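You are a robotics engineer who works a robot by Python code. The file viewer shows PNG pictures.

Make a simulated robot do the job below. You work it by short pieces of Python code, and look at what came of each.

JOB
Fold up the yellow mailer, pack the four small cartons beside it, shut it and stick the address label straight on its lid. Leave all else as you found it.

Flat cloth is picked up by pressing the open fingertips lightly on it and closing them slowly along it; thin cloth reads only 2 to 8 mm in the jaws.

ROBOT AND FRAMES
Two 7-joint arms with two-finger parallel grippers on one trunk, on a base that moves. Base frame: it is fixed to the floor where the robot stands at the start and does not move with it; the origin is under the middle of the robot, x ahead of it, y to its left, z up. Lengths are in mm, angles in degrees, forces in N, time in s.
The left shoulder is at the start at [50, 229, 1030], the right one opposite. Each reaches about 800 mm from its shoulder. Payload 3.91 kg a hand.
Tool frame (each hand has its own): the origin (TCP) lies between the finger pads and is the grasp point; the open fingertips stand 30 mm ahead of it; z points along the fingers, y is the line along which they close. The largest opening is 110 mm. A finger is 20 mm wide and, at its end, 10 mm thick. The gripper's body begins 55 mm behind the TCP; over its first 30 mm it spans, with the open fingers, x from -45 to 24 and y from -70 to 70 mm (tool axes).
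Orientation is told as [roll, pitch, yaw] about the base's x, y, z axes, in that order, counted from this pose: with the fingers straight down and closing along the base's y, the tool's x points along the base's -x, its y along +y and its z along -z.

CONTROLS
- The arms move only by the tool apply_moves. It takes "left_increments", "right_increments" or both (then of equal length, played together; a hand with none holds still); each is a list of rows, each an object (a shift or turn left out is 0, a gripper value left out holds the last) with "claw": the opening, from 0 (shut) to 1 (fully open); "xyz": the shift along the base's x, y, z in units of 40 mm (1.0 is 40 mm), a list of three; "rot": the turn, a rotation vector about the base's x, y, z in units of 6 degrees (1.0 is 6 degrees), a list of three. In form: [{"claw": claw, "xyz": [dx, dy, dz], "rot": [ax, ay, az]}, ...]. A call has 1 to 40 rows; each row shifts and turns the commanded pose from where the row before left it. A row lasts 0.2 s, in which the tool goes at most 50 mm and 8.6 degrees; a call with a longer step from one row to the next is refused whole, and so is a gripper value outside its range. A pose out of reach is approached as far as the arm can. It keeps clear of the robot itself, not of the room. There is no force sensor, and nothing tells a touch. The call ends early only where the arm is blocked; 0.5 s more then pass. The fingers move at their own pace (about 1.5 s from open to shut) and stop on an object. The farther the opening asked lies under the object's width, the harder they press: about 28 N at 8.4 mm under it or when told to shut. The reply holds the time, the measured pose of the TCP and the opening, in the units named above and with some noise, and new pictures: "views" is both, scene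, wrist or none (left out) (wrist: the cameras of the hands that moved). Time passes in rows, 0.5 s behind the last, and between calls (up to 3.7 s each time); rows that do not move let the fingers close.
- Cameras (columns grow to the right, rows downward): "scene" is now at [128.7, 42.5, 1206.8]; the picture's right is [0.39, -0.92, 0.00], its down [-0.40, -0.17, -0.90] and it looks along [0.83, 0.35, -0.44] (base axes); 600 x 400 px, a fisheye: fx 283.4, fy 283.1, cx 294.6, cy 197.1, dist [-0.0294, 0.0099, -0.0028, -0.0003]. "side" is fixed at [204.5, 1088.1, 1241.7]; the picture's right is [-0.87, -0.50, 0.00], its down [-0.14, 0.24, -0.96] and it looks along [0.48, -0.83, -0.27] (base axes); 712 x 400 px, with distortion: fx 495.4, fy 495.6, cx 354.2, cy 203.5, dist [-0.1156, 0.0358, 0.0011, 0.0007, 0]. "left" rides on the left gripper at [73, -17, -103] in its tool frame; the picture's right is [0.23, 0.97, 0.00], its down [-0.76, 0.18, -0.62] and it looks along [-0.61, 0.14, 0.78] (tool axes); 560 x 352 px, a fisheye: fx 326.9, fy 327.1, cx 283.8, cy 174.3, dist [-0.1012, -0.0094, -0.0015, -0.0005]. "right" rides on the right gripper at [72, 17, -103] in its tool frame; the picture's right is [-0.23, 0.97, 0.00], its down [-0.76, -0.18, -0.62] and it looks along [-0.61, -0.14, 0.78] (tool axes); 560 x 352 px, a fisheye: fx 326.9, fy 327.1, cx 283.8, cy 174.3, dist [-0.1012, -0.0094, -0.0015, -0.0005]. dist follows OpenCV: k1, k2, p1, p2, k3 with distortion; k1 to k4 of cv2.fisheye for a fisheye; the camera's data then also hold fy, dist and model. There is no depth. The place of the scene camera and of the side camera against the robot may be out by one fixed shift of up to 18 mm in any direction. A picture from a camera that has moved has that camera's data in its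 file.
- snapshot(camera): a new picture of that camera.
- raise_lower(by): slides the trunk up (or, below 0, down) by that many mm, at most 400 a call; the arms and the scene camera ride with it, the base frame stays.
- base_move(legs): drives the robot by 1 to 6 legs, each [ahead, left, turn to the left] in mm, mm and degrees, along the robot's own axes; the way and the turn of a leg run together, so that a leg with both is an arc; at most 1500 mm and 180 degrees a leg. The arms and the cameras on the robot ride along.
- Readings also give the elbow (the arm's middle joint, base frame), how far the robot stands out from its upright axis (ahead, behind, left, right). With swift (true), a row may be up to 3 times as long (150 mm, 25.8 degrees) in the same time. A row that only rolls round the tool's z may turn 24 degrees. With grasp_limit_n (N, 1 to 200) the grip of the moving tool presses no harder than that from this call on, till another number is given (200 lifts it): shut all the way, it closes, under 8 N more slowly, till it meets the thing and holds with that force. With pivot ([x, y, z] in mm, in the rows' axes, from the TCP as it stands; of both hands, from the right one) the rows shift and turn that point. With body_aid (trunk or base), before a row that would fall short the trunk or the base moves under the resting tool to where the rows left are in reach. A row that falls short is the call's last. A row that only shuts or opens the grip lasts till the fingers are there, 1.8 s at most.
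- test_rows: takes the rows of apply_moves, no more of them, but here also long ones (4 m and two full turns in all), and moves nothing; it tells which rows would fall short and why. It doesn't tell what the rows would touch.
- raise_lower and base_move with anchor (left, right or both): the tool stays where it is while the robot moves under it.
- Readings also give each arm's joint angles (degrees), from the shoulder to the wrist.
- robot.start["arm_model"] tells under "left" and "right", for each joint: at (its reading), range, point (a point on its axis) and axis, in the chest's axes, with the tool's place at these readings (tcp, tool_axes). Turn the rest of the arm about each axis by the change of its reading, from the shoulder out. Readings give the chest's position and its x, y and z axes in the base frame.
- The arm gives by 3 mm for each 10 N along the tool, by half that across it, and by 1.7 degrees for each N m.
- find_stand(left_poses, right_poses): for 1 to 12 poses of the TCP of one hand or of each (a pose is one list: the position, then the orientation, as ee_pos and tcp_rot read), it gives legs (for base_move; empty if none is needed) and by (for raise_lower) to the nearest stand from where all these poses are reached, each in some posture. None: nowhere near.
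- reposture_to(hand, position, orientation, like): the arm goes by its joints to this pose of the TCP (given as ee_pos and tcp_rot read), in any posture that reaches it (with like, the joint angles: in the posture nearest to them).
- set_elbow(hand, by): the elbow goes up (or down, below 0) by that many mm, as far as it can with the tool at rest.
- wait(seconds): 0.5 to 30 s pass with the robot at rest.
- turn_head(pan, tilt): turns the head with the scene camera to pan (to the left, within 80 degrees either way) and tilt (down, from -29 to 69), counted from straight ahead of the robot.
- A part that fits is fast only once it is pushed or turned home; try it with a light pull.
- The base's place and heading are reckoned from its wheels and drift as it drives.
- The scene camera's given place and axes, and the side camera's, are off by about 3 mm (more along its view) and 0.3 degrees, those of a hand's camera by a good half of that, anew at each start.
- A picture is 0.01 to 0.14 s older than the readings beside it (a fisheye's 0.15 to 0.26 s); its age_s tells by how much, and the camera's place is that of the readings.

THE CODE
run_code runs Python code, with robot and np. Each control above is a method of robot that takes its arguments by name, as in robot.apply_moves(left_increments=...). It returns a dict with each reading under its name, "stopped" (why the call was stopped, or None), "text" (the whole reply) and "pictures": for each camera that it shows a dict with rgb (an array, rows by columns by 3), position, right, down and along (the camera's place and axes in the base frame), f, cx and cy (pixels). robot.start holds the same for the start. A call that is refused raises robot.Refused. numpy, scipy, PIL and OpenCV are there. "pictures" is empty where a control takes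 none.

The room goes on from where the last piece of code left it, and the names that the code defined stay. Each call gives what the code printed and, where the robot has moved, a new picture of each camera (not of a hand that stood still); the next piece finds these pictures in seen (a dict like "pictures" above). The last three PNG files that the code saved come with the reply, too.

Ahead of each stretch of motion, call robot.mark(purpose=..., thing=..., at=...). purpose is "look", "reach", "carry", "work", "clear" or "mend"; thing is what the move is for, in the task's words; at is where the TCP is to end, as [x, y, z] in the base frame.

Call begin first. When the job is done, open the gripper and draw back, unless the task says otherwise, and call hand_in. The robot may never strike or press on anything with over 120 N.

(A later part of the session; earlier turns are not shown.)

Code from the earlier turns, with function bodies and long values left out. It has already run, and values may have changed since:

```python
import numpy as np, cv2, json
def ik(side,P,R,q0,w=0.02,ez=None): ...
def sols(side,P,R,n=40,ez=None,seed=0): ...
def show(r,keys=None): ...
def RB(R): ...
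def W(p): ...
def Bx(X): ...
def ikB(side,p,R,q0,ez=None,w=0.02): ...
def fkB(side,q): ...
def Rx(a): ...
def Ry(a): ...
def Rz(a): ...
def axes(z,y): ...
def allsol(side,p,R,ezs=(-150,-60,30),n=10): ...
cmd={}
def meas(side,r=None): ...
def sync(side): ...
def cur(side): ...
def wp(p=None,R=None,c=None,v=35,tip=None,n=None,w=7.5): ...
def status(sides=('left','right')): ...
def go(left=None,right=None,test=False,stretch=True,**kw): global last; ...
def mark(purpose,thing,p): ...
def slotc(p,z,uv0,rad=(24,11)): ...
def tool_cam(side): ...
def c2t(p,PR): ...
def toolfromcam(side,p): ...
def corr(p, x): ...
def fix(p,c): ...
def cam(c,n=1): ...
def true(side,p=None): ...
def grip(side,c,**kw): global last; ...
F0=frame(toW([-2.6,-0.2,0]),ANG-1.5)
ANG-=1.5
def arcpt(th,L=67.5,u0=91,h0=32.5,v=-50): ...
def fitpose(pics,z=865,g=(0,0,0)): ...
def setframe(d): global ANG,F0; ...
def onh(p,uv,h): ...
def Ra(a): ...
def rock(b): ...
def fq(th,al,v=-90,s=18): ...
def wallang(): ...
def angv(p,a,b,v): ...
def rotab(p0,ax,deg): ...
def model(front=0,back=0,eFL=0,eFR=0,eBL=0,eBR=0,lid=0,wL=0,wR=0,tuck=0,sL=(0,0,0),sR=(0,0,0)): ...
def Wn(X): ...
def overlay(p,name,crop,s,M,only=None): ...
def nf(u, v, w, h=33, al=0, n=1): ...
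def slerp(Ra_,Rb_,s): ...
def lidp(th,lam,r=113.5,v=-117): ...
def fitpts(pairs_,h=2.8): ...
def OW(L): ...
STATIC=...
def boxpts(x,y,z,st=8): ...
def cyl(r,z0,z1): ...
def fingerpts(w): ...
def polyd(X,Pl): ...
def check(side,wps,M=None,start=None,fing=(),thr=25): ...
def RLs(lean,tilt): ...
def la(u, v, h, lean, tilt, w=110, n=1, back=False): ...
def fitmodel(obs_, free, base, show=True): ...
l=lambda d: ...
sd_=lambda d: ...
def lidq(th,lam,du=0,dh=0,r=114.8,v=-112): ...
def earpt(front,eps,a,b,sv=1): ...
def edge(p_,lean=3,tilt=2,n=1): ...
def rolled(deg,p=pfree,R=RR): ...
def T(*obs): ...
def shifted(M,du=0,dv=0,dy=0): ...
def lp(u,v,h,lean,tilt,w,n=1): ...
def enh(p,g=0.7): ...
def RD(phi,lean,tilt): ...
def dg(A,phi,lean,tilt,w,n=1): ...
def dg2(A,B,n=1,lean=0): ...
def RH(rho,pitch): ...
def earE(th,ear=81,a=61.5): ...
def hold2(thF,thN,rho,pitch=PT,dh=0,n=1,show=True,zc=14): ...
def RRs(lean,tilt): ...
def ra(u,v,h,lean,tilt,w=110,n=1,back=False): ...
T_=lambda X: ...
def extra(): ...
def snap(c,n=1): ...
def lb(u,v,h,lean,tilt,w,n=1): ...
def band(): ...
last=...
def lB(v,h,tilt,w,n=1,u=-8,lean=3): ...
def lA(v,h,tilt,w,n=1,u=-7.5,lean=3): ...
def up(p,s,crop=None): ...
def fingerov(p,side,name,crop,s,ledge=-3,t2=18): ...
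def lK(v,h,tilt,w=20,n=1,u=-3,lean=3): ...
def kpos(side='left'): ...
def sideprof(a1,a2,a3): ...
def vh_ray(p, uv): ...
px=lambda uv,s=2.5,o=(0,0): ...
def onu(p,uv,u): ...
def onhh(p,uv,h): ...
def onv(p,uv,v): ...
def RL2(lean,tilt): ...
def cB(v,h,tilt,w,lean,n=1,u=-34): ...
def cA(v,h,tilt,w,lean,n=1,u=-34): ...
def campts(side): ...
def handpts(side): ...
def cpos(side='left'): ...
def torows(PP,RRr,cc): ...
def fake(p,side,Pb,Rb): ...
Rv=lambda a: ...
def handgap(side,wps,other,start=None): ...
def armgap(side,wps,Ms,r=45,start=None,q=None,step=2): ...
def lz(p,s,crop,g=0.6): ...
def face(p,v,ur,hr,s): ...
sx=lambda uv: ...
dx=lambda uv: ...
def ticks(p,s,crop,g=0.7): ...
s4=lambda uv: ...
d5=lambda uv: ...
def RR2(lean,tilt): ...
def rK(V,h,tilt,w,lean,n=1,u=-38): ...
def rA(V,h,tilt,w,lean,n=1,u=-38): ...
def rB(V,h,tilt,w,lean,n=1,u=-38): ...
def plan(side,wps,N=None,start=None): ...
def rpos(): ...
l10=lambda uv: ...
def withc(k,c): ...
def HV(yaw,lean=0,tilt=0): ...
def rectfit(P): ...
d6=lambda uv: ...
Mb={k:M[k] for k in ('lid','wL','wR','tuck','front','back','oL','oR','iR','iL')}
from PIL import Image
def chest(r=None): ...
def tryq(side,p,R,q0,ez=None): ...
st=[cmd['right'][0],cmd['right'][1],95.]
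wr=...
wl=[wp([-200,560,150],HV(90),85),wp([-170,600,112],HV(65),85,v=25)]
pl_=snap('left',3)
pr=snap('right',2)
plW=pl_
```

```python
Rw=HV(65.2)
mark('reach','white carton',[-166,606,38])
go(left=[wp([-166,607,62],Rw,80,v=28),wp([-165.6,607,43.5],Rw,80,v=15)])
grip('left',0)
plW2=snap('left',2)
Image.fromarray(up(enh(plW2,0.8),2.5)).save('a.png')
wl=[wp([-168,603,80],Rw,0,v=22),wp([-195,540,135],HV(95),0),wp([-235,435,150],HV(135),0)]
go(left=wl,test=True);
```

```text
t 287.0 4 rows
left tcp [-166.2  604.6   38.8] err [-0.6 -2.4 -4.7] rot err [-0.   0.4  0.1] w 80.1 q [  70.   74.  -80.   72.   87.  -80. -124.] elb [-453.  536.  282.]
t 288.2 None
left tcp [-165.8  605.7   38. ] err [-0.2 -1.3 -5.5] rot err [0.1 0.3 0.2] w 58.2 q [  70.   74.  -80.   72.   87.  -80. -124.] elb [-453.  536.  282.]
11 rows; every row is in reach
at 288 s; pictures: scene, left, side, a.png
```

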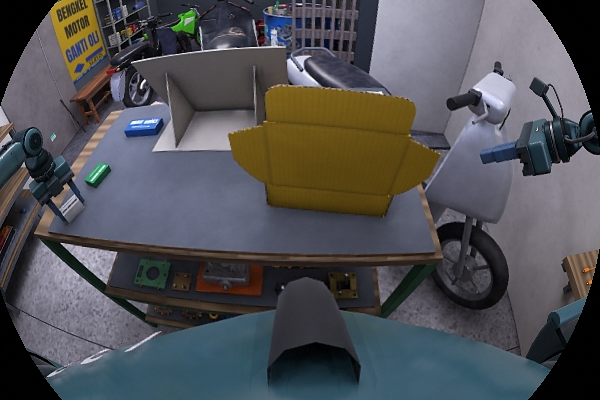

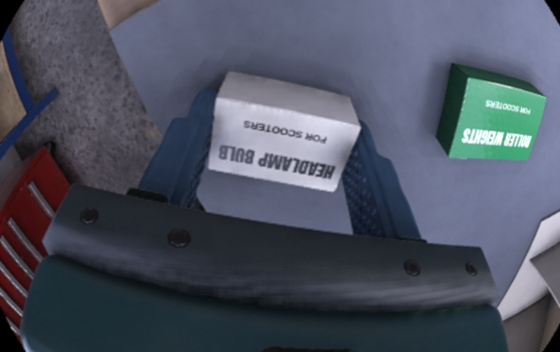

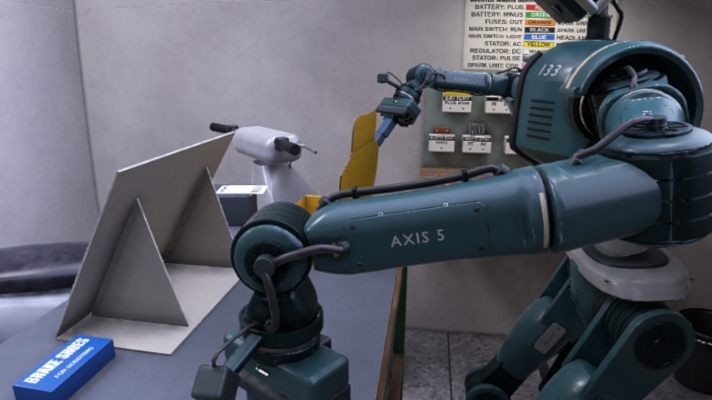

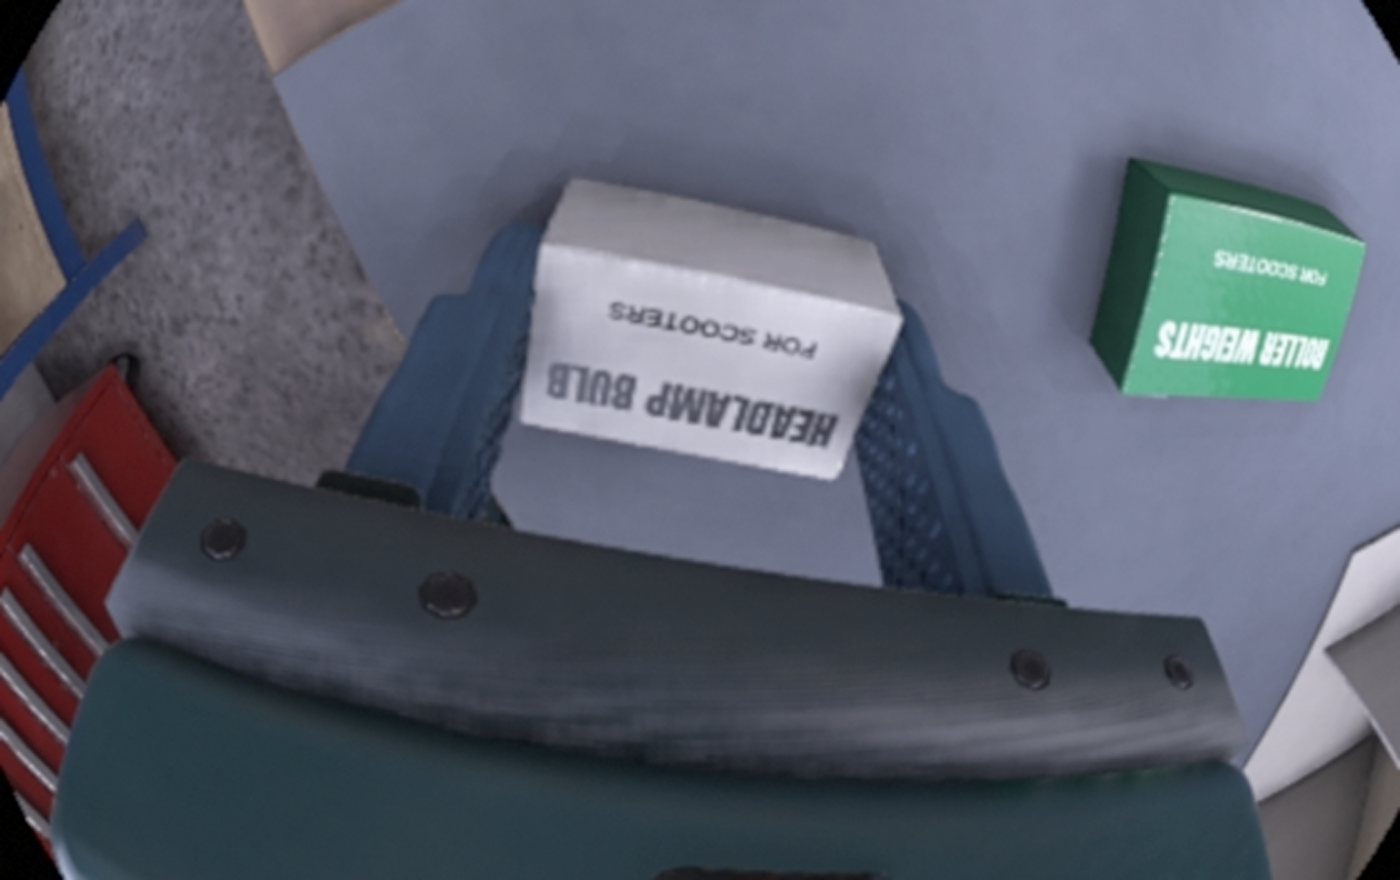

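```python
def odo(r=None):
    x,y,h=(r or last)['robot x, y, heading']; b=Bx(np.array([x,y,862.])); return np.array([b[0],b[1],h-ANG])
print(odo(),ANG)
def legto(t,s=None):
    s=odo() if s is None else np.array(s,float); d=t[2]-s[2]; v=Rz(-s[2]-d/2)@np.array([t[0]-s[0],t[1]-s[1],0]); k=np.sinc(np.radians(d/2)/np.pi)
    return [round(float(v[0]/k),1),round(float(v[1]/k),1),round(float(d),1)]
def legpath(leg,s=None,n=20):
    s=odo() if s is None else np.array(s,float); out=[]
    for f in np.linspace(0,1,n+1):
        d=leg[2]*f; v=Rz(s[2]+d/2)@np.array([leg[0],leg[1],0])*f*np.sinc(np.radians(d/2)/np.pi); out.append([s[0]+v[0],s[1]+v[1],s[2]+d])
    return np.array(out)
def simdrive(leg,poses,Ms,s=None):
    path=legpath(leg,s); s0=path[0]; obs_={k:Bx(v) for k,v in STATIC.items()}; obs_.update(Ms)
    for side,(p,R,c) in poses.items():
        q,e=ikB(side,np.array(p,float),R,np.array(last[side+'_joint angles'],float)); pts=fkB(side,q)[2]
        X0=np.array(p)+np.concatenate([handpts(side),fingerpts(c)])@R.T; A0=np.linspace(pts[3],pts[5],15); out={}
        for s_ in path:
            T=lambda X:(X-[s0[0],s0[1],0])@Rz(s_[2]-s0[2]).T+[s_[0],s_[1],0]
            for k,Pl in obs_.items():
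                d=min(polyd(T(X0),Pl).min(),polyd(T(A0),Pl).min()-50); out[k]=min(out.get(k,1e9),round(float(d)))
        print(side,'ends at',T(np.array([p],float))[0],'elbow',T(pts[3:4])[0],{k:v for k,v in out.items() if v<80})
S2=[-530,205,-42]; leg=legto(S2); print(leg, np.round(legpath(leg)[::5]))
simdrive(leg,{'left':([-235,435,145],HV(135),58),'right':(*cur('right'),0)},Mb)
FAKE=[-530+4,205-4,-42,317]
q=tryq('left',[0,255,140],HV(86,0),np.array([85,80,-90,110,90,-90,-20.]),ez=0)
q=tryq('left',[3,-43,125],HV(90,0),q,ez=0)
q=tryq('left',[3,-43,40],HV(90,0),q,ez=0)
q=tryq('left',[3,-43,40],HV(90,0),q,ez=-40)
q=tryq('left',[152,542,40],HV(95,0),q,ez=0)
q=tryq('left',[-11,58,38],HV(0,0),q,ez=0)
q=tryq('left',[-48,594,35],HV(79,0),q,ez=0)
FAKE=None
```

```text
[-535.6   -4.1    7.7] 14.880243517244782
[-58.1, 207.9, -49.7] [[-536.   -4.    8.]
 [-551.   47.   -5.]
 [-556.  101.  -17.]
 [-549.  154.  -30.]
 [-530.  205.  -42.]]
left ends at [ -0.7 259.8 145. ] elbow [-100.6  542.6  313.1] {'signboard': 50, 'wL': 77}
right ends at [-435.5 -325.3  195. ] elbow [-847.7 -233.9  310.5] {}
[  0 255 140] err 0.0 q [ 88.  86. -85. 119.  91. -92. -19.] elb [-99. 539. 317.] {'wL': 138, 'tuck': 142, 'lid': 157, 'sign': 99}
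[  3 -43 125] err 0.0 q [ 90.  30. -90.  75.  90. -90.  -4.] elb [-36. 255. 317.] {'wL': 76, 'tuck': 34, 'lid': 72, 'sign': 119}
[  3 -43  40] err 0.0 q [  91.   28. -109.   72.   97.  -73.   -5.] elb [-40. 242. 316.] {'wL': 42, 'tuck': 19, 'lid': 35, 'sign': 108}
[  3 -43  40] err 0.0 q [ 82.  29. -93.  72.  86. -81.  -4.] elb [-40. 251. 278.] {'wL': 30, 'tuck': 18, 'lid': 27, 'sign': 106}
[152 542  40] err 0.0 q [ 77.  95. -97.  65. 100. -73. -75.] elb [-134.  574.  317.] {'wL': 363, 'tuck': 418, 'lid': 416, 'sign': 22}
[-11  58  38] err 0.0 q [  91.   47. -108.   96.   89.  -73.  -89.] elb [-25. 345. 317.] {'wL': 28, 'tuck': 23, 'lid': 25, 'sign': 98}
[-48 594  35] err 0.0 q [  88.  134. -107.  107.   86.  -72.  -86.] elb [-329.  648.  317.] {'wL': 383, 'tuck': 446, 'lid': 441, 'sign': 142}
at 288 s; pictures: none, as the robot has not moved
```

```python
print('chest wheel',onhh(plW,px((142,345)),-840),'chest bottom',onhh(plW,px((200,455)),-780),'shelf foot',onhh(plW,px((162,208)),-862),'robot foot',onhh(plW,px((490,335)),-800))
```

```text
chest wheel [-1370.9   297.   -840. ] chest bottom [-1305.7    53.2  -780. ] shelf foot [-1172.6   528.6  -862. ] robot foot [-605.6  141.5 -800. ]
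at 288 s; pictures: none, as the robot has not moved
```

```python
def drive(leg,**kw):
    global last
    a=last['robot x, y, heading']; r=robot.base_move(legs=[leg],**kw); last=r; b=r['robot x, y, heading']
    Rr=Rz(b[2]-a[2])
    for s in cmd:
        if kw.get('anchor') in (s,'both'): continue
        cmd[s][0]=Rr@(cmd[s][0]-[a[0],a[1],0])+[b[0],b[1],0]; cmd[s][1]=Rr@cmd[s][1]
    print('t',r['t'],r['stopped'],'odo',odo()); status()
psS1=snap('scene',3); pdS1=snap('side',3)
mark('carry','white carton',[3,-43,40])
ok=go(left=wl)
if ok and last['left_width']>50:
    drive(leg)
    pl_=snap('left',3); ps=snap('scene',3); pd=snap('side',3)
    overlay(pl_,'a.png',np.array([0,0,560,352]),2.5,Mb)
    overlay(ps,'b.png',np.array([0,0,400,300]),3.2,Mb)
```

```text
t 291.0 11 rows
left tcp [-234.4  433.6  144.5] err [ 0.6 -1.4 -5.5] rot err [-0.4  0.2  0.4] w 58.2 q [ 75.  86. -71. 119.  92. -94. -20.] elb [-515.  543.  315.]
t 293.7 None odo [-526.8  208.3  -40. ]
left tcp [ -4.1 279.7 144.5] err [-4.3 -1.8 -5.5] rot err [0.  0.4 0.1] w 58.2 q [ 75.  86. -71. 119.  92. -95. -20.] elb [-109.  558.  312.]
right tcp [-420.8 -319.6  196.5] err [-7.  -1.2  1.5] rot err [0.1 0.2 0.3] w 0.0 q [ 110.   94. -105.  121.  -76.   55.  -19.] elb [-834. -238.  311.]
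at 294 s; pictures: scene, right, left, side, a.png, b.png
```

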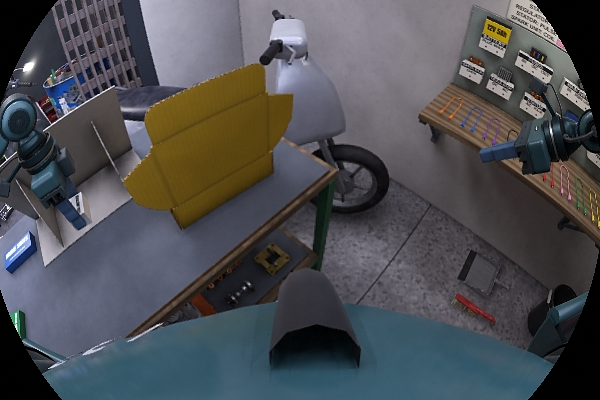

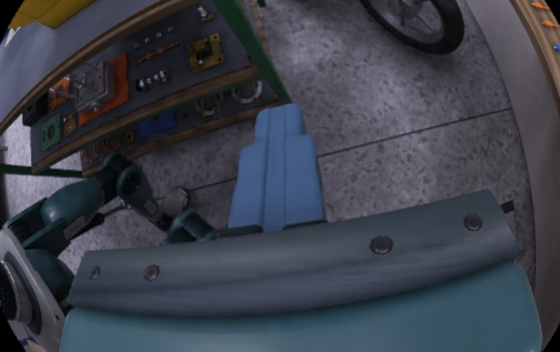

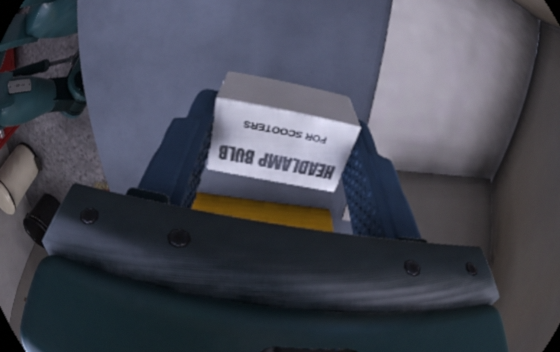

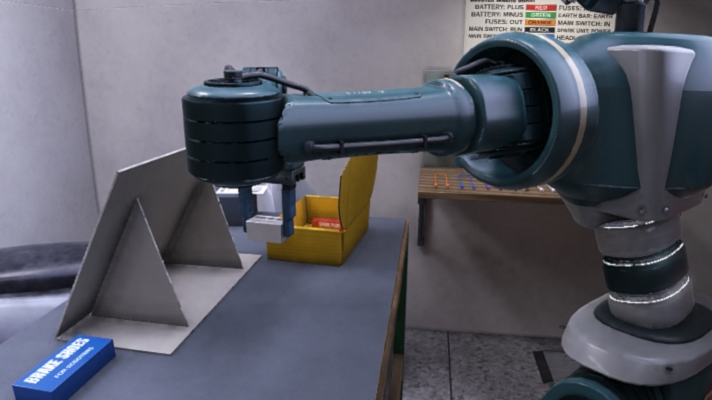

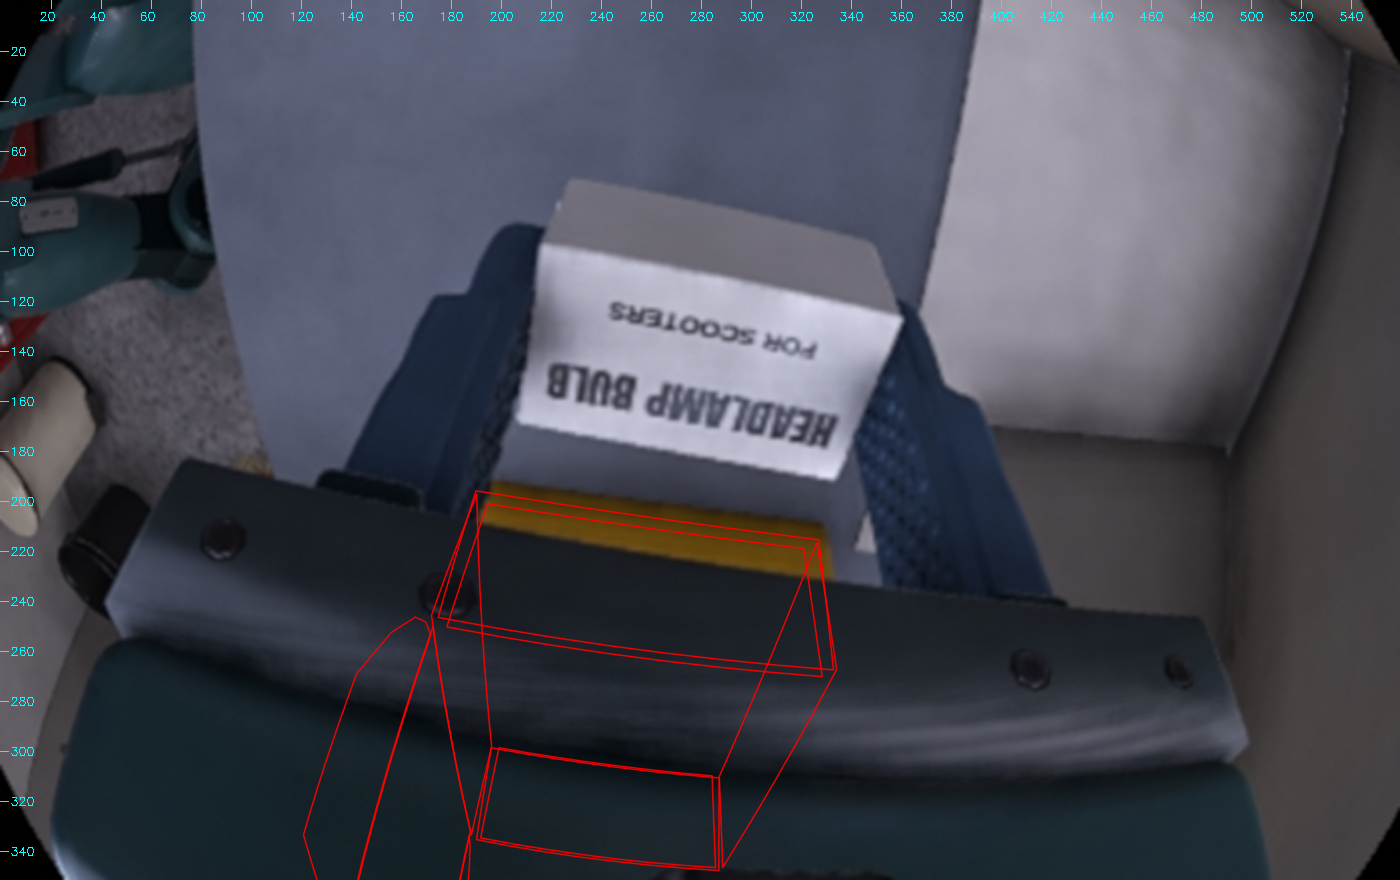

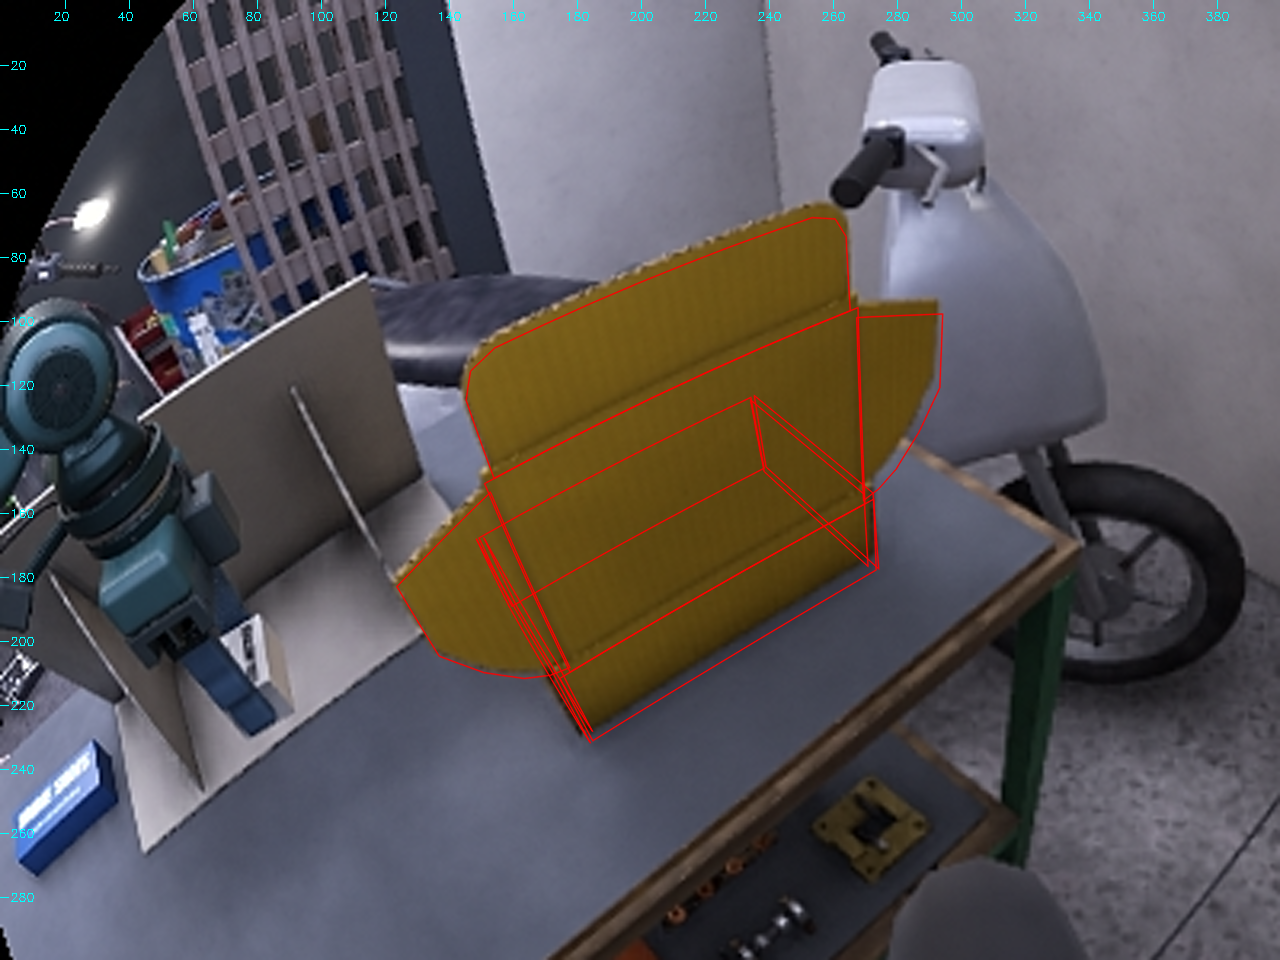

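```python
overlay(psS1,'a.png',np.array([200,60,460,240]),5,Mb,only=('back','lid','wL','wR','tuck'))
overlay(ps,'b.png',np.array([100,50,320,250]),5,Mb,only=('back','lid','wL','wR','tuck'))
Image.fromarray(ticks(pl_,6,(170,170,380,260))).save('c.png')
print({k:np.round(v,1).tolist() for k,v in Mb.items() if k in('back','oL','lid','front')})
```

```text
{'lid': [[-77.2, -105.0, 70.0], [-84.9, -105.0, 215.3], [-84.9, 105.0, 215.3], [-77.2, 105.0, 70.0]], 'front': [[73.7, -112.0, 2.3], [76.1, -112.0, 70.1], [76.1, 112.0, 70.1], [73.7, 112.0, 2.3]], 'back': [[-73.7, -112.0, 2.3], [-77.2, -112.0, 70.0], [-77.2, 112.0, 70.0], [-73.7, 112.0, 2.3]], 'oL': [[-74.0, 114.0, 2.3], [74.0, 114.0, 2.3], [74.0, 114.0, 71.8], [-74.0, 114.0, 71.8]]}
at 294 s; pictures: a.png, b.png, c.png
```

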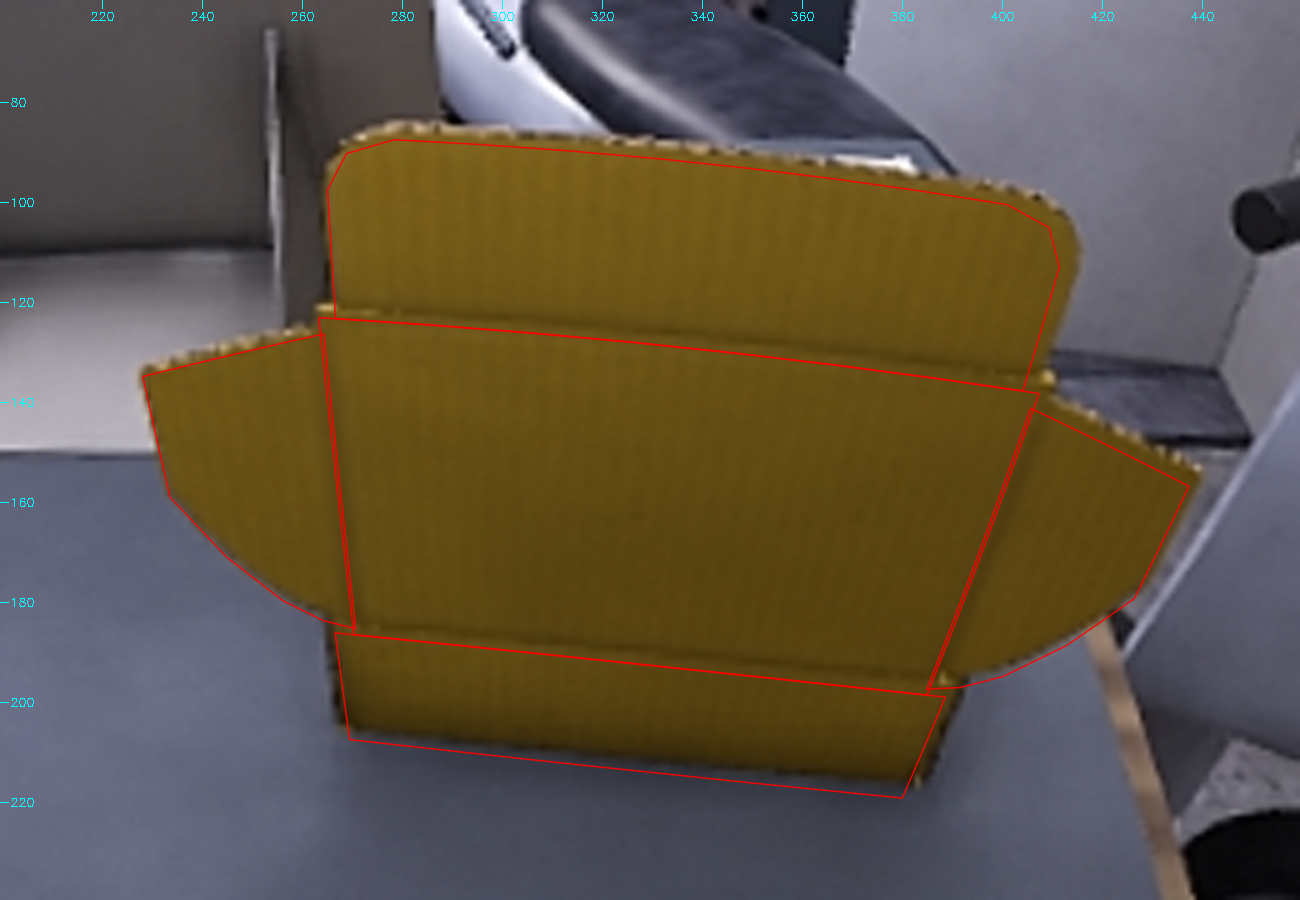

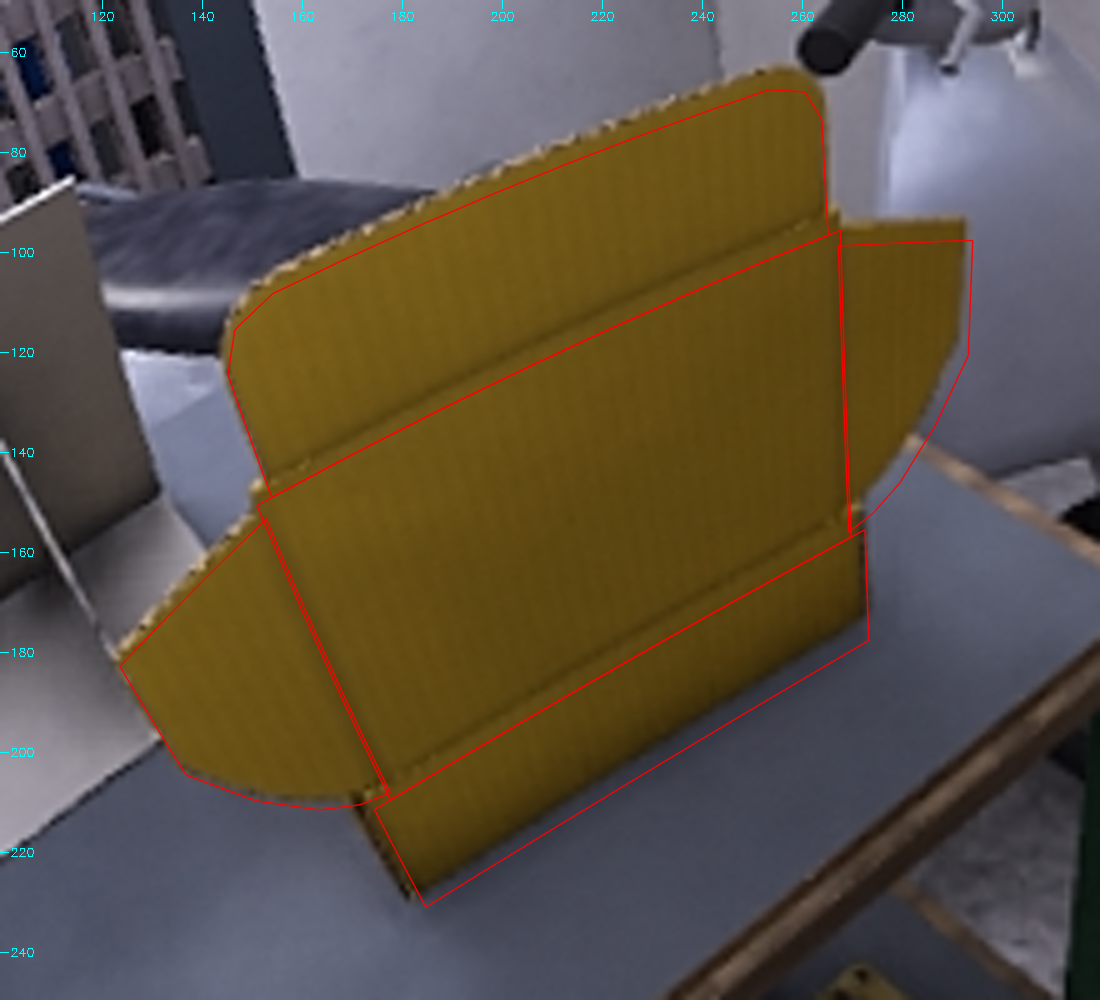

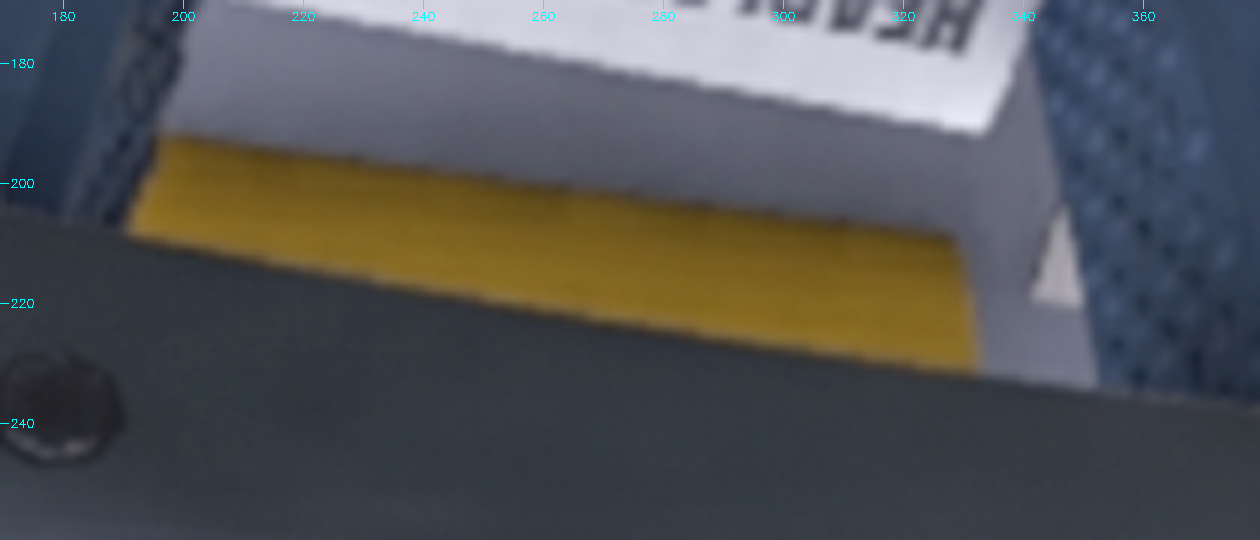

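```python
for uv in [(198,192),(260,200),(328.5,208.7)]: print(onhh(pl_,uv,1.5))
o1=lambda uv:px(uv,5,(200,60)); o2=lambda uv:px(uv,5,(100,50))
pts=[(Mb['lid'][2],(318,307),(252,487)),(Mb['lid'][1],(1053,375),(838,211)),(Mb['wL'][5],(141,371),(116,658)),(Mb['wR'][5],(1201,470),(966,219)),([-75,115,2],(336,724),(409,899)),([-75,-115,2],(922,785),(866,613))]
for X,a,b in pts:
    print(np.round(X),onhh(psS1,o1(a),X[2]),onhh(ps,o2(b),X[2]))
```

```text
[-65.  120.4   1.5]
[  0.4 122.3   1.5]
[ 73.4 123.1   1.5]
[-85. 105. 215.] [-79.9 106.1 215.3] [-75.4 103.4 215.3]
[ -85. -105.  215.] [ -74.8 -111.5  215.3] [ -73.7 -112.4  215.3]
[-83. 164. 188.] [-81.2 165.  188.3] [-79.4 164.1 188.3]
[ -83. -164.  188.] [ -74.6 -171.   188.3] [ -69.7 -172.6  188.3]
[-75 115   2] [-66.8 118.7   2. ] [-65.9 116.    2. ]
[ -75 -115    2] [ -66.3 -121.2    2. ] [ -59.7 -121.6    2. ]
at 294 s; pictures: none, as the robot has not moved
```

```python
setframe([3,5.5,1.0])
def resync(side):
    P,R=meas(side); cmd[side][0]=np.array(P,float)
resync('left'); resync('right'); status()
wl=[wp([12,190,140],HV(89),0),wp([13,20,128],HV(90),0,v=45),wp([13,-38,116],HV(90),0,v=22)]
check('left',wl,Mb,fing=('oL','front','lid'),thr=40); armgap('left',wl,Mb,50)
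go(left=wl,test=True)
mark('carry','white carton',[13,-42,40])
go(left=wl)
pl_=snap('left',3)
overlay(pl_,'a.png',np.array([0,0,560,352]),2.5,Mb)
```

```text
left tcp [ -2.3 274.3 144.5] err [0. 0. 0.] rot err [0.  0.4 0.1] w 58.2 q [ 75.  86. -71. 119.  92. -95. -20.] elb [-103.  554.  312.]
right tcp [-429.4 -317.6  196.5] err [0. 0. 0.] rot err [0.1 0.2 0.3] w 0.0 q [ 110.   94. -105.  121.  -76.   55.  -19.] elb [-841. -229.  311.]
left 10 rows {'lid': (25.5, 10), 'wL': (26.1, 3), 'tuck': (27.9, 7), 'f:oL': (33.9, 5), 'hmin': (171.0, 10), 'f:hmin': (86.0, 10)}
forearm {'tuck': (27.0, 10)} q end [ 82.  27. -77.  70.  80. -96.  -7.]
10 rows; every row is in reach
t 296.1 10 rows
left tcp [ 14.1 -38.6 115.8] err [ 1.1 -0.6 -0.2] rot err [ 0.   0.4 -0.1] w 58.2 q [ 81.  26. -76.  69.  79. -97.  -8.] elb [-44. 253. 272.]
at 296 s; pictures: scene, left, side, a.png
```

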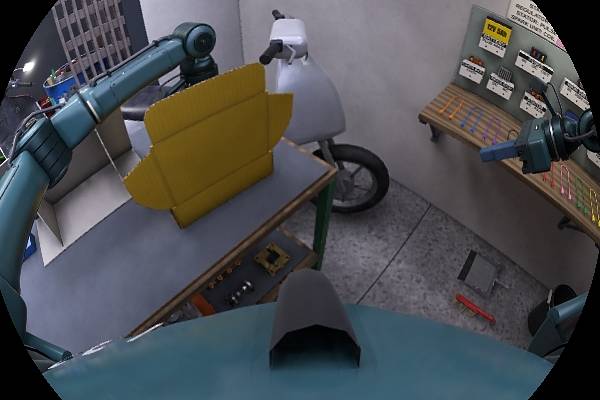

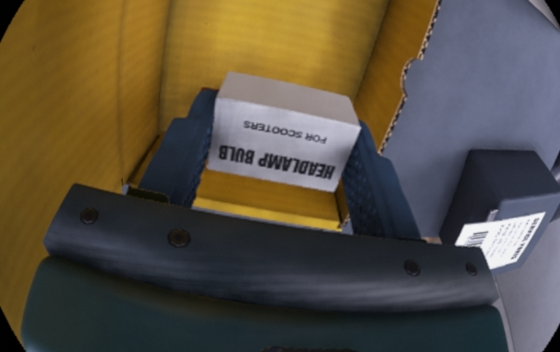

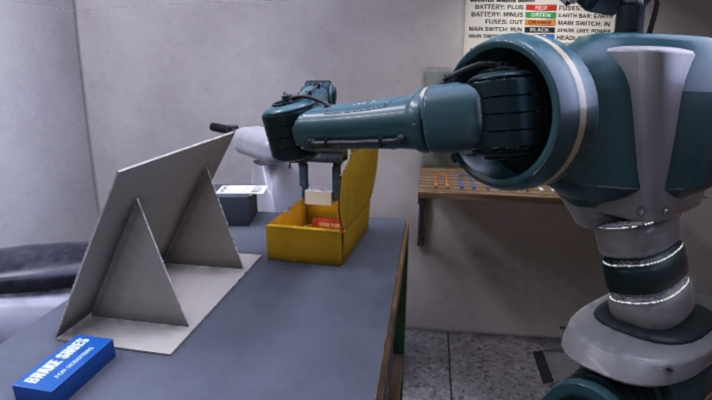

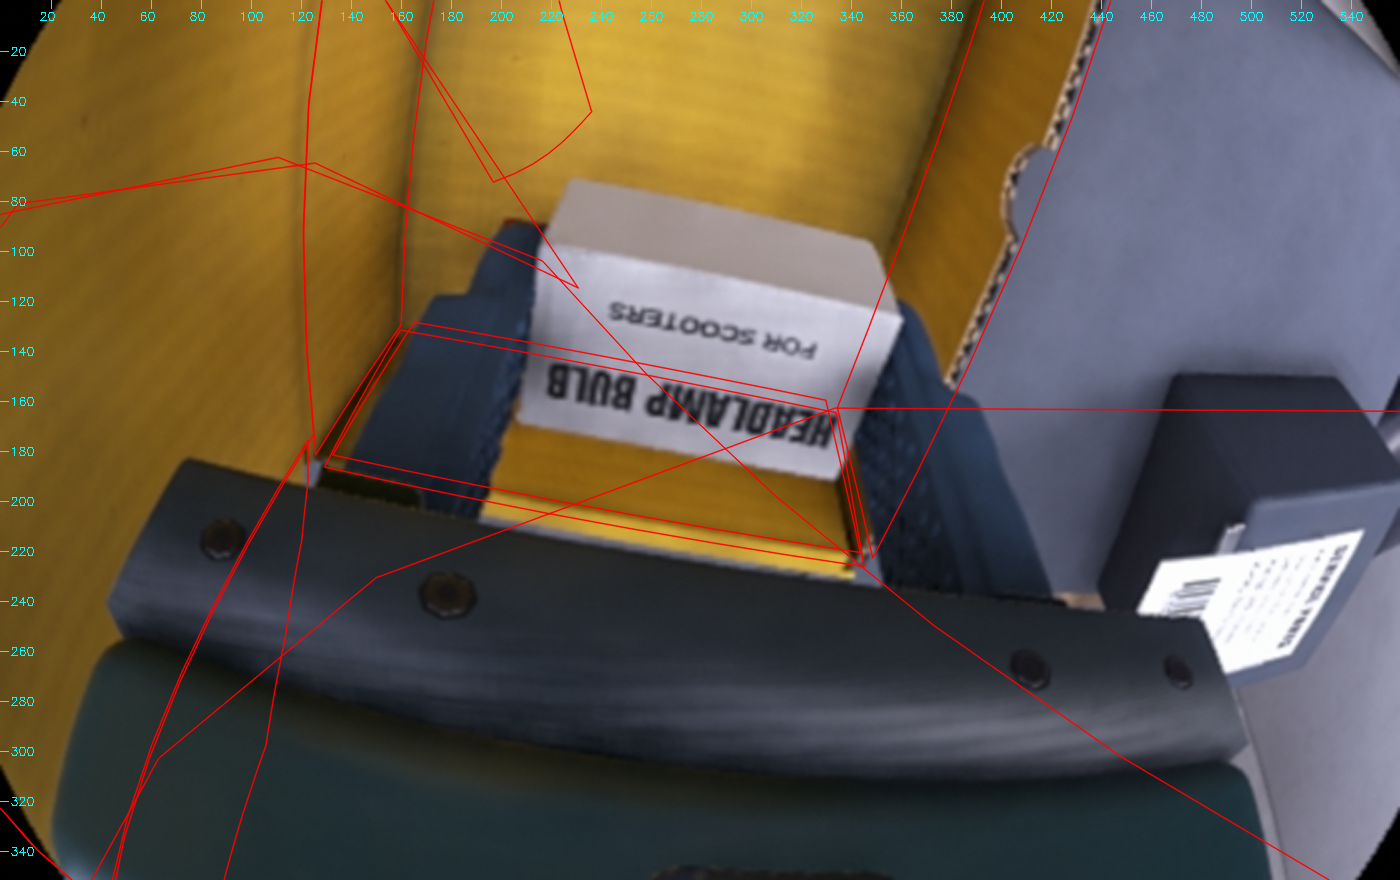

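```python
plB=pl_
print('red corner',onhh(plB,px((503,218)),25),onhh(plB,px((548,224)),25))
print('right wall inner top',onhh(plB,px((495,490)),73),onhh(plB,px((840,551)),73),'outer',onhh(plB,px((490,515)),73),onhh(plB,px((850,578)),73))
print('far top',onhh(plB,px((952,382)),70),onhh(plB,px((1014,243)),70),onhh(plB,px((1050,146)),70),onhh(plB,px((1094,5)),70))
print('far foot',onhh(plB,px((882,232)),3.5),onhh(plB,px((965,15)),3.5),'back foot',onhh(plB,px((400,300)),3.5),onhh(plB,px((425,10)),3.5))
cw=[toolfromcam] and None
P_,R_=meas('left'); 
print('white top',[np.round(onhh(plB,px(uv),115.8-38+35.5),1) for uv in [(541,243),(903,317),(836,479),(519,422)]])
```

```text
red corner [-38.1 -57.7  25. ] [-25.7 -57.3  25. ]
right wall inner top [ -24.9 -108.5   73. ] [  65.2 -108.7   73. ] outer [ -25.8 -117.7   73. ] [  71.6 -118.3   73. ]
far top [ 74.2 -53.2  70. ] [ 74.4 -16.   70. ] [73.8  7.7 70. ] [72.9 41.9 70. ]
far foot [ 67.  -47.2   3.5] [69.5 25.1  3.5] back foot [ -73.7 -102.     3.5] [-74.9  -5.7   3.5]
white top [array([-15.6, -19.2, 113.3]), array([ 39.6, -18.8, 113.3]), array([ 39.8, -52.3, 113.3]), array([-15.5, -52.7, 113.3])]
at 296 s; pictures: none, as the robot has not moved
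```

```python
setframe([-2,-2.5,0])
wl=[wp([13,-40.5,80],HV(90),0,v=22),wp([12,-41,54],HV(90),0,v=18),wp([12,-41,40.5],HV(90),0,v=9)]
check('left',wl,Mb,fing=('oL','front','lid'),thr=40); armgap('left',wl,Mb,50)
go(left=wl)
pl_=snap('left',2)
Image.fromarray(up(enh(pl_,0.8),2.5)).save('a.png')
```

```text
left 5 rows {'lid': (20.6, 5), 'tuck': (29.7, 1), 'front': (25.5, 5), 'back': (31.9, 5), 'hmin': (95.5, 5), 'f:hmin': (10.5, 5)}
forearm {'lid': (17.6, 5), 'wL': (19.0, 5), 'tuck': (16.5, 5)} q end [ 74.  25. -78.  67.  75. -89.  -8.]
t 297.5 5 rows
left tcp [ 12.5 -40.2  40.7] err [0.5 0.8 0.2] rot err [-0.1  0.3  0.1] w 58.2 q [ 75.  25. -79.  66.  76. -89.  -9.] elb [-48. 251. 245.]
at 298 s; pictures: scene, left, side, a.png
```

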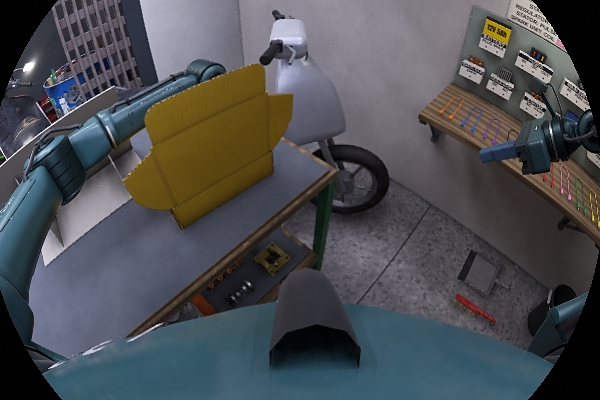

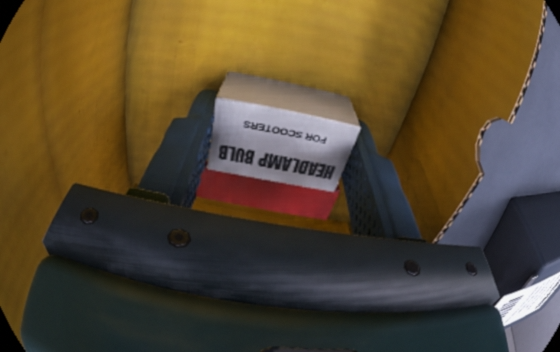

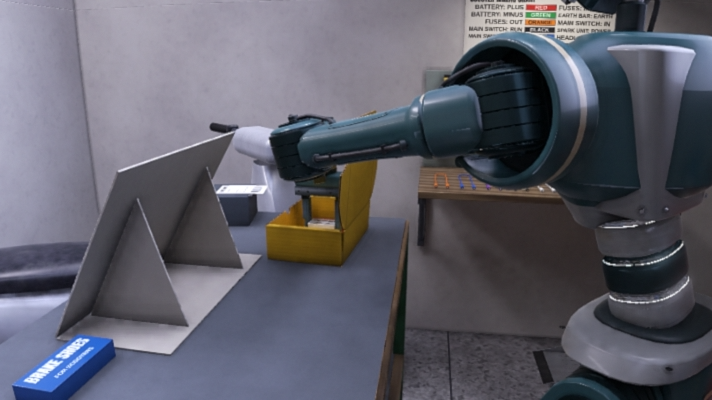

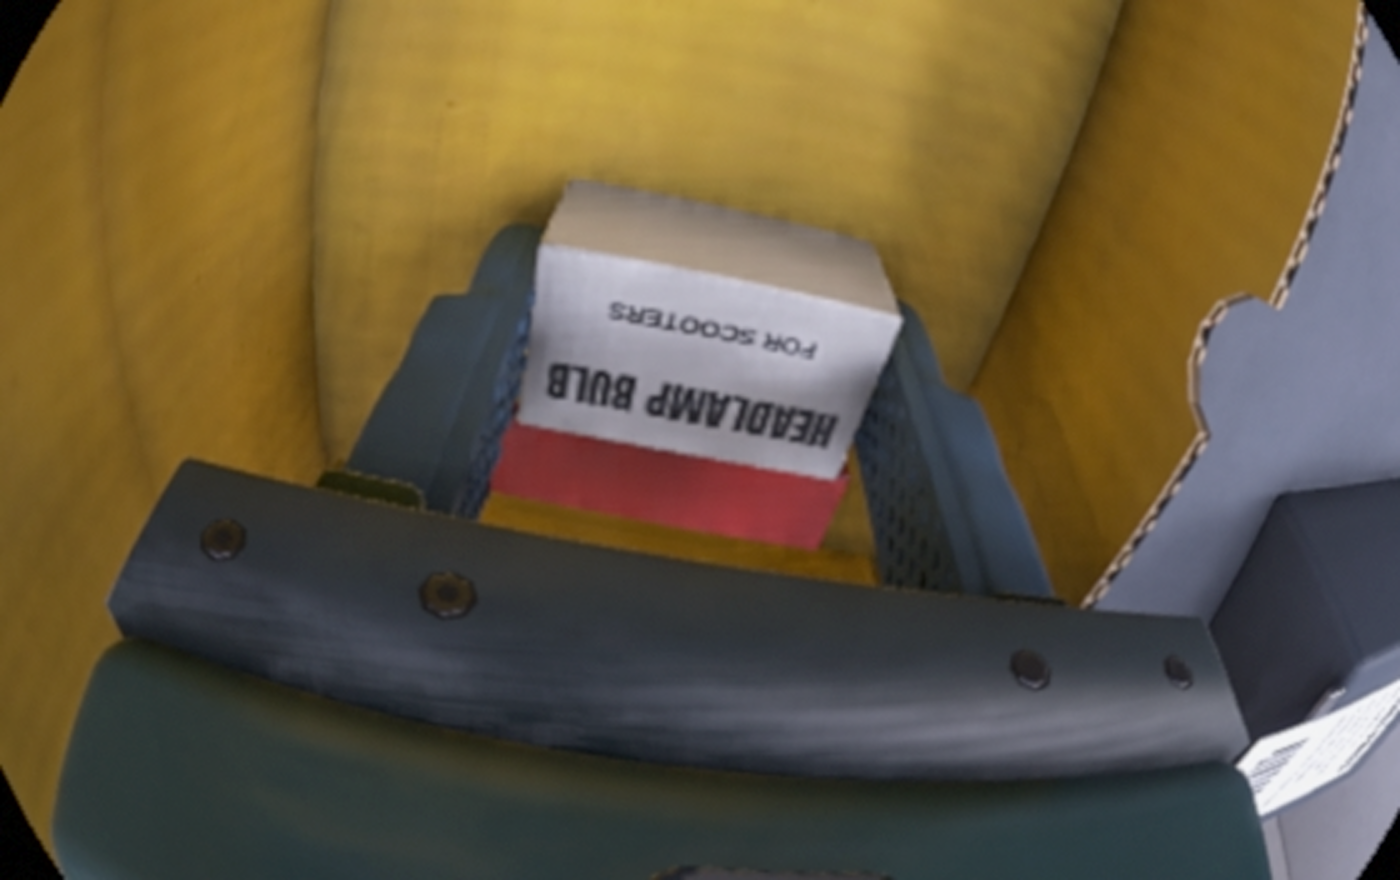

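```python
Fnow=(F0,ANG)
setframe([2,2.5,0]); d=Rz(-1.0)@np.array([-3,-5.5,0]); setframe([d[0],d[1],-1.0])
SB={k:Bx(v) for k,v in STATIC.items()}      # in the mailer's frame as at the first stand
F0,ANG=Fnow
def restatic():
    for k in SB: STATIC[k]=Wn(SB[k])
restatic()
print({k:np.round(v).tolist() for k,v in SB.items() if k in ('signboard','gusL','gusR')})
st=[cmd['left'][0],cmd['left'][1],72.]
wl=[wp([12,-40,78],HV(90),72,v=22),wp([12,-25,125],HV(90),72,v=35),wp([10,130,145],HV(91),76,v=48),wp([0,400,150],HV(93,3),80,v=48),wp([50,545,140],HV(95,5),80,v=45),wp([140,552,112],HV(95,5),80,v=30)]
check('left',wl,Mb,start=st,fing=('oL','front','lid'),thr=60); armgap('left',wl,Mb,50,start=st)
go(left=wl,test=True);
```

```text
{'signboard': [[137.0, 115.0, 246.0], [101.0, 474.0, 246.0], [247.0, 482.0, 2.0], [283.0, 123.0, 2.0]], 'gusR': [[100.0, 184.0, 4.0], [156.0, 188.0, 193.0], [275.0, 202.0, 4.0]], 'gusL': [[79.0, 397.0, 4.0], [135.0, 401.0, 193.0], [253.0, 415.0, 4.0]]}
left 22 rows {'signboard': (8.2, 16), 'f:signboard': (39.0, 16), 'gusL': (57.0, 15), 'f:gusL': (56.2, 15), 'lid': (20.6, 0), 'f:lid': (35.2, 1), 'wL': (23.2, 9), 'wR': (42.3, 0), 'tuck': (25.5, 7), 'front': (25.5, 0), 'f:front': (9.1, 0), 'back': (31.9, 0), 'f:oL': (42.2, 7), 'oR': (45.0, 0), 'iR': (42.3, 0), 'hmin': (95.5, 0), 'f:hmin': (10.5, 0)}
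forearm {'lid': (18.1, 0), 'wL': (19.7, 0), 'tuck': (16.7, 0)} q end [ 78. 100. -84.  71.  99. -84. -74.]
22 rows; every row is in reach
at 298 s; pictures: scene, side
```

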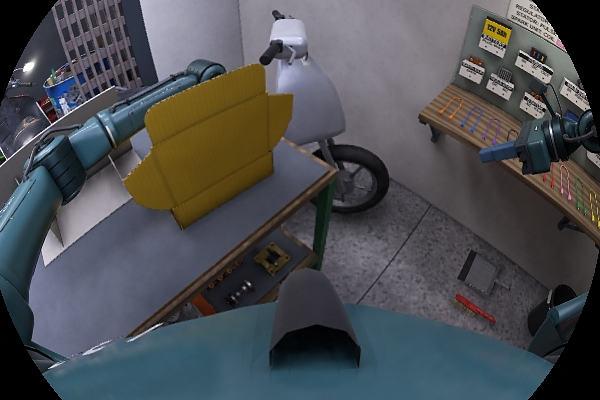

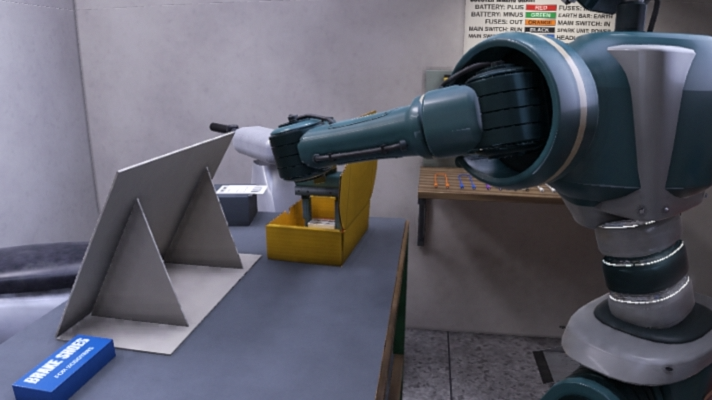

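```python
wl=[wp([12,-40,78],HV(90),70,v=22),wp([12,-25,125],HV(90),70,v=35),wp([10,130,140],HV(91),76,v=48),wp([-22,400,135],HV(93,3),80,v=48),wp([-5,530,125],HV(95,5),80,v=45),wp([70,568,115],HV(95,5),80,v=40),wp([140,562,105],HV(95,5),80,v=28)]
st=[cmd['left'][0],cmd['left'][1],70.]
check('left',wl,Mb,start=st,fing=('oL','front','lid'),thr=60); armgap('left',wl,Mb,50,start=st)
pl=go(left=wl,test=True)
```

```text
left 23 rows {'signboard': (44.7, 23), 'lid': (20.6, 0), 'f:lid': (36.2, 1), 'wL': (18.4, 9), 'wR': (42.3, 0), 'tuck': (26.0, 7), 'front': (25.5, 0), 'f:front': (10.1, 0), 'back': (31.9, 0), 'f:oL': (38.0, 7), 'oR': (45.0, 0), 'iR': (42.3, 0), 'hmin': (95.5, 0), 'f:hmin': (10.5, 0)}
forearm {'lid': (18.1, 0), 'wL': (19.7, 0), 'tuck': (16.7, 0)} q end [ 79. 100. -86.  69.  99. -83. -76.]
23 rows; every row is in reach
at 298 s; pictures: scene, side
```

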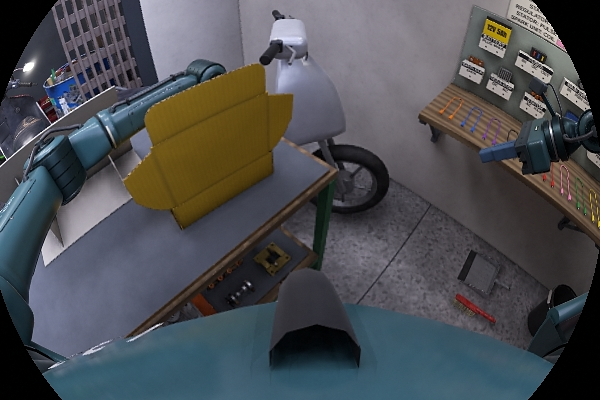

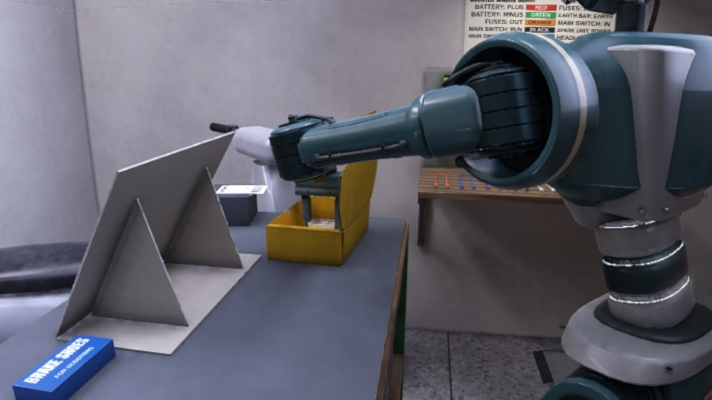

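```python
mark('clear','white carton',[12,-25,125])
grip('left',70)
mark('reach','blue carton',[140,562,105])
go(left=wl)
pl_=snap('left',3)
Image.fromarray(up(enh(pl_,0.8),2.5)).save('a.png')
```

```text
t 298.1 None
left tcp [ 14.3 -40.7  39.5] err [ 2.3  0.3 -1. ] rot err [-0.1  0.3  0.1] w 69.8 q [ 74.  25. -79.  66.  76. -89.  -8.] elb [-48. 251. 245.]
t 303.1 23 rows
left tcp [141.8 561.  104.6] err [ 1.8 -1.  -0.4] rot err [-0.1  0.8  0.1] w 79.9 q [ 72. 100. -81.  68. 101. -82. -76.] elb [-156.  606.  327.]
at 303 s; pictures: scene, left, side, a.png
```

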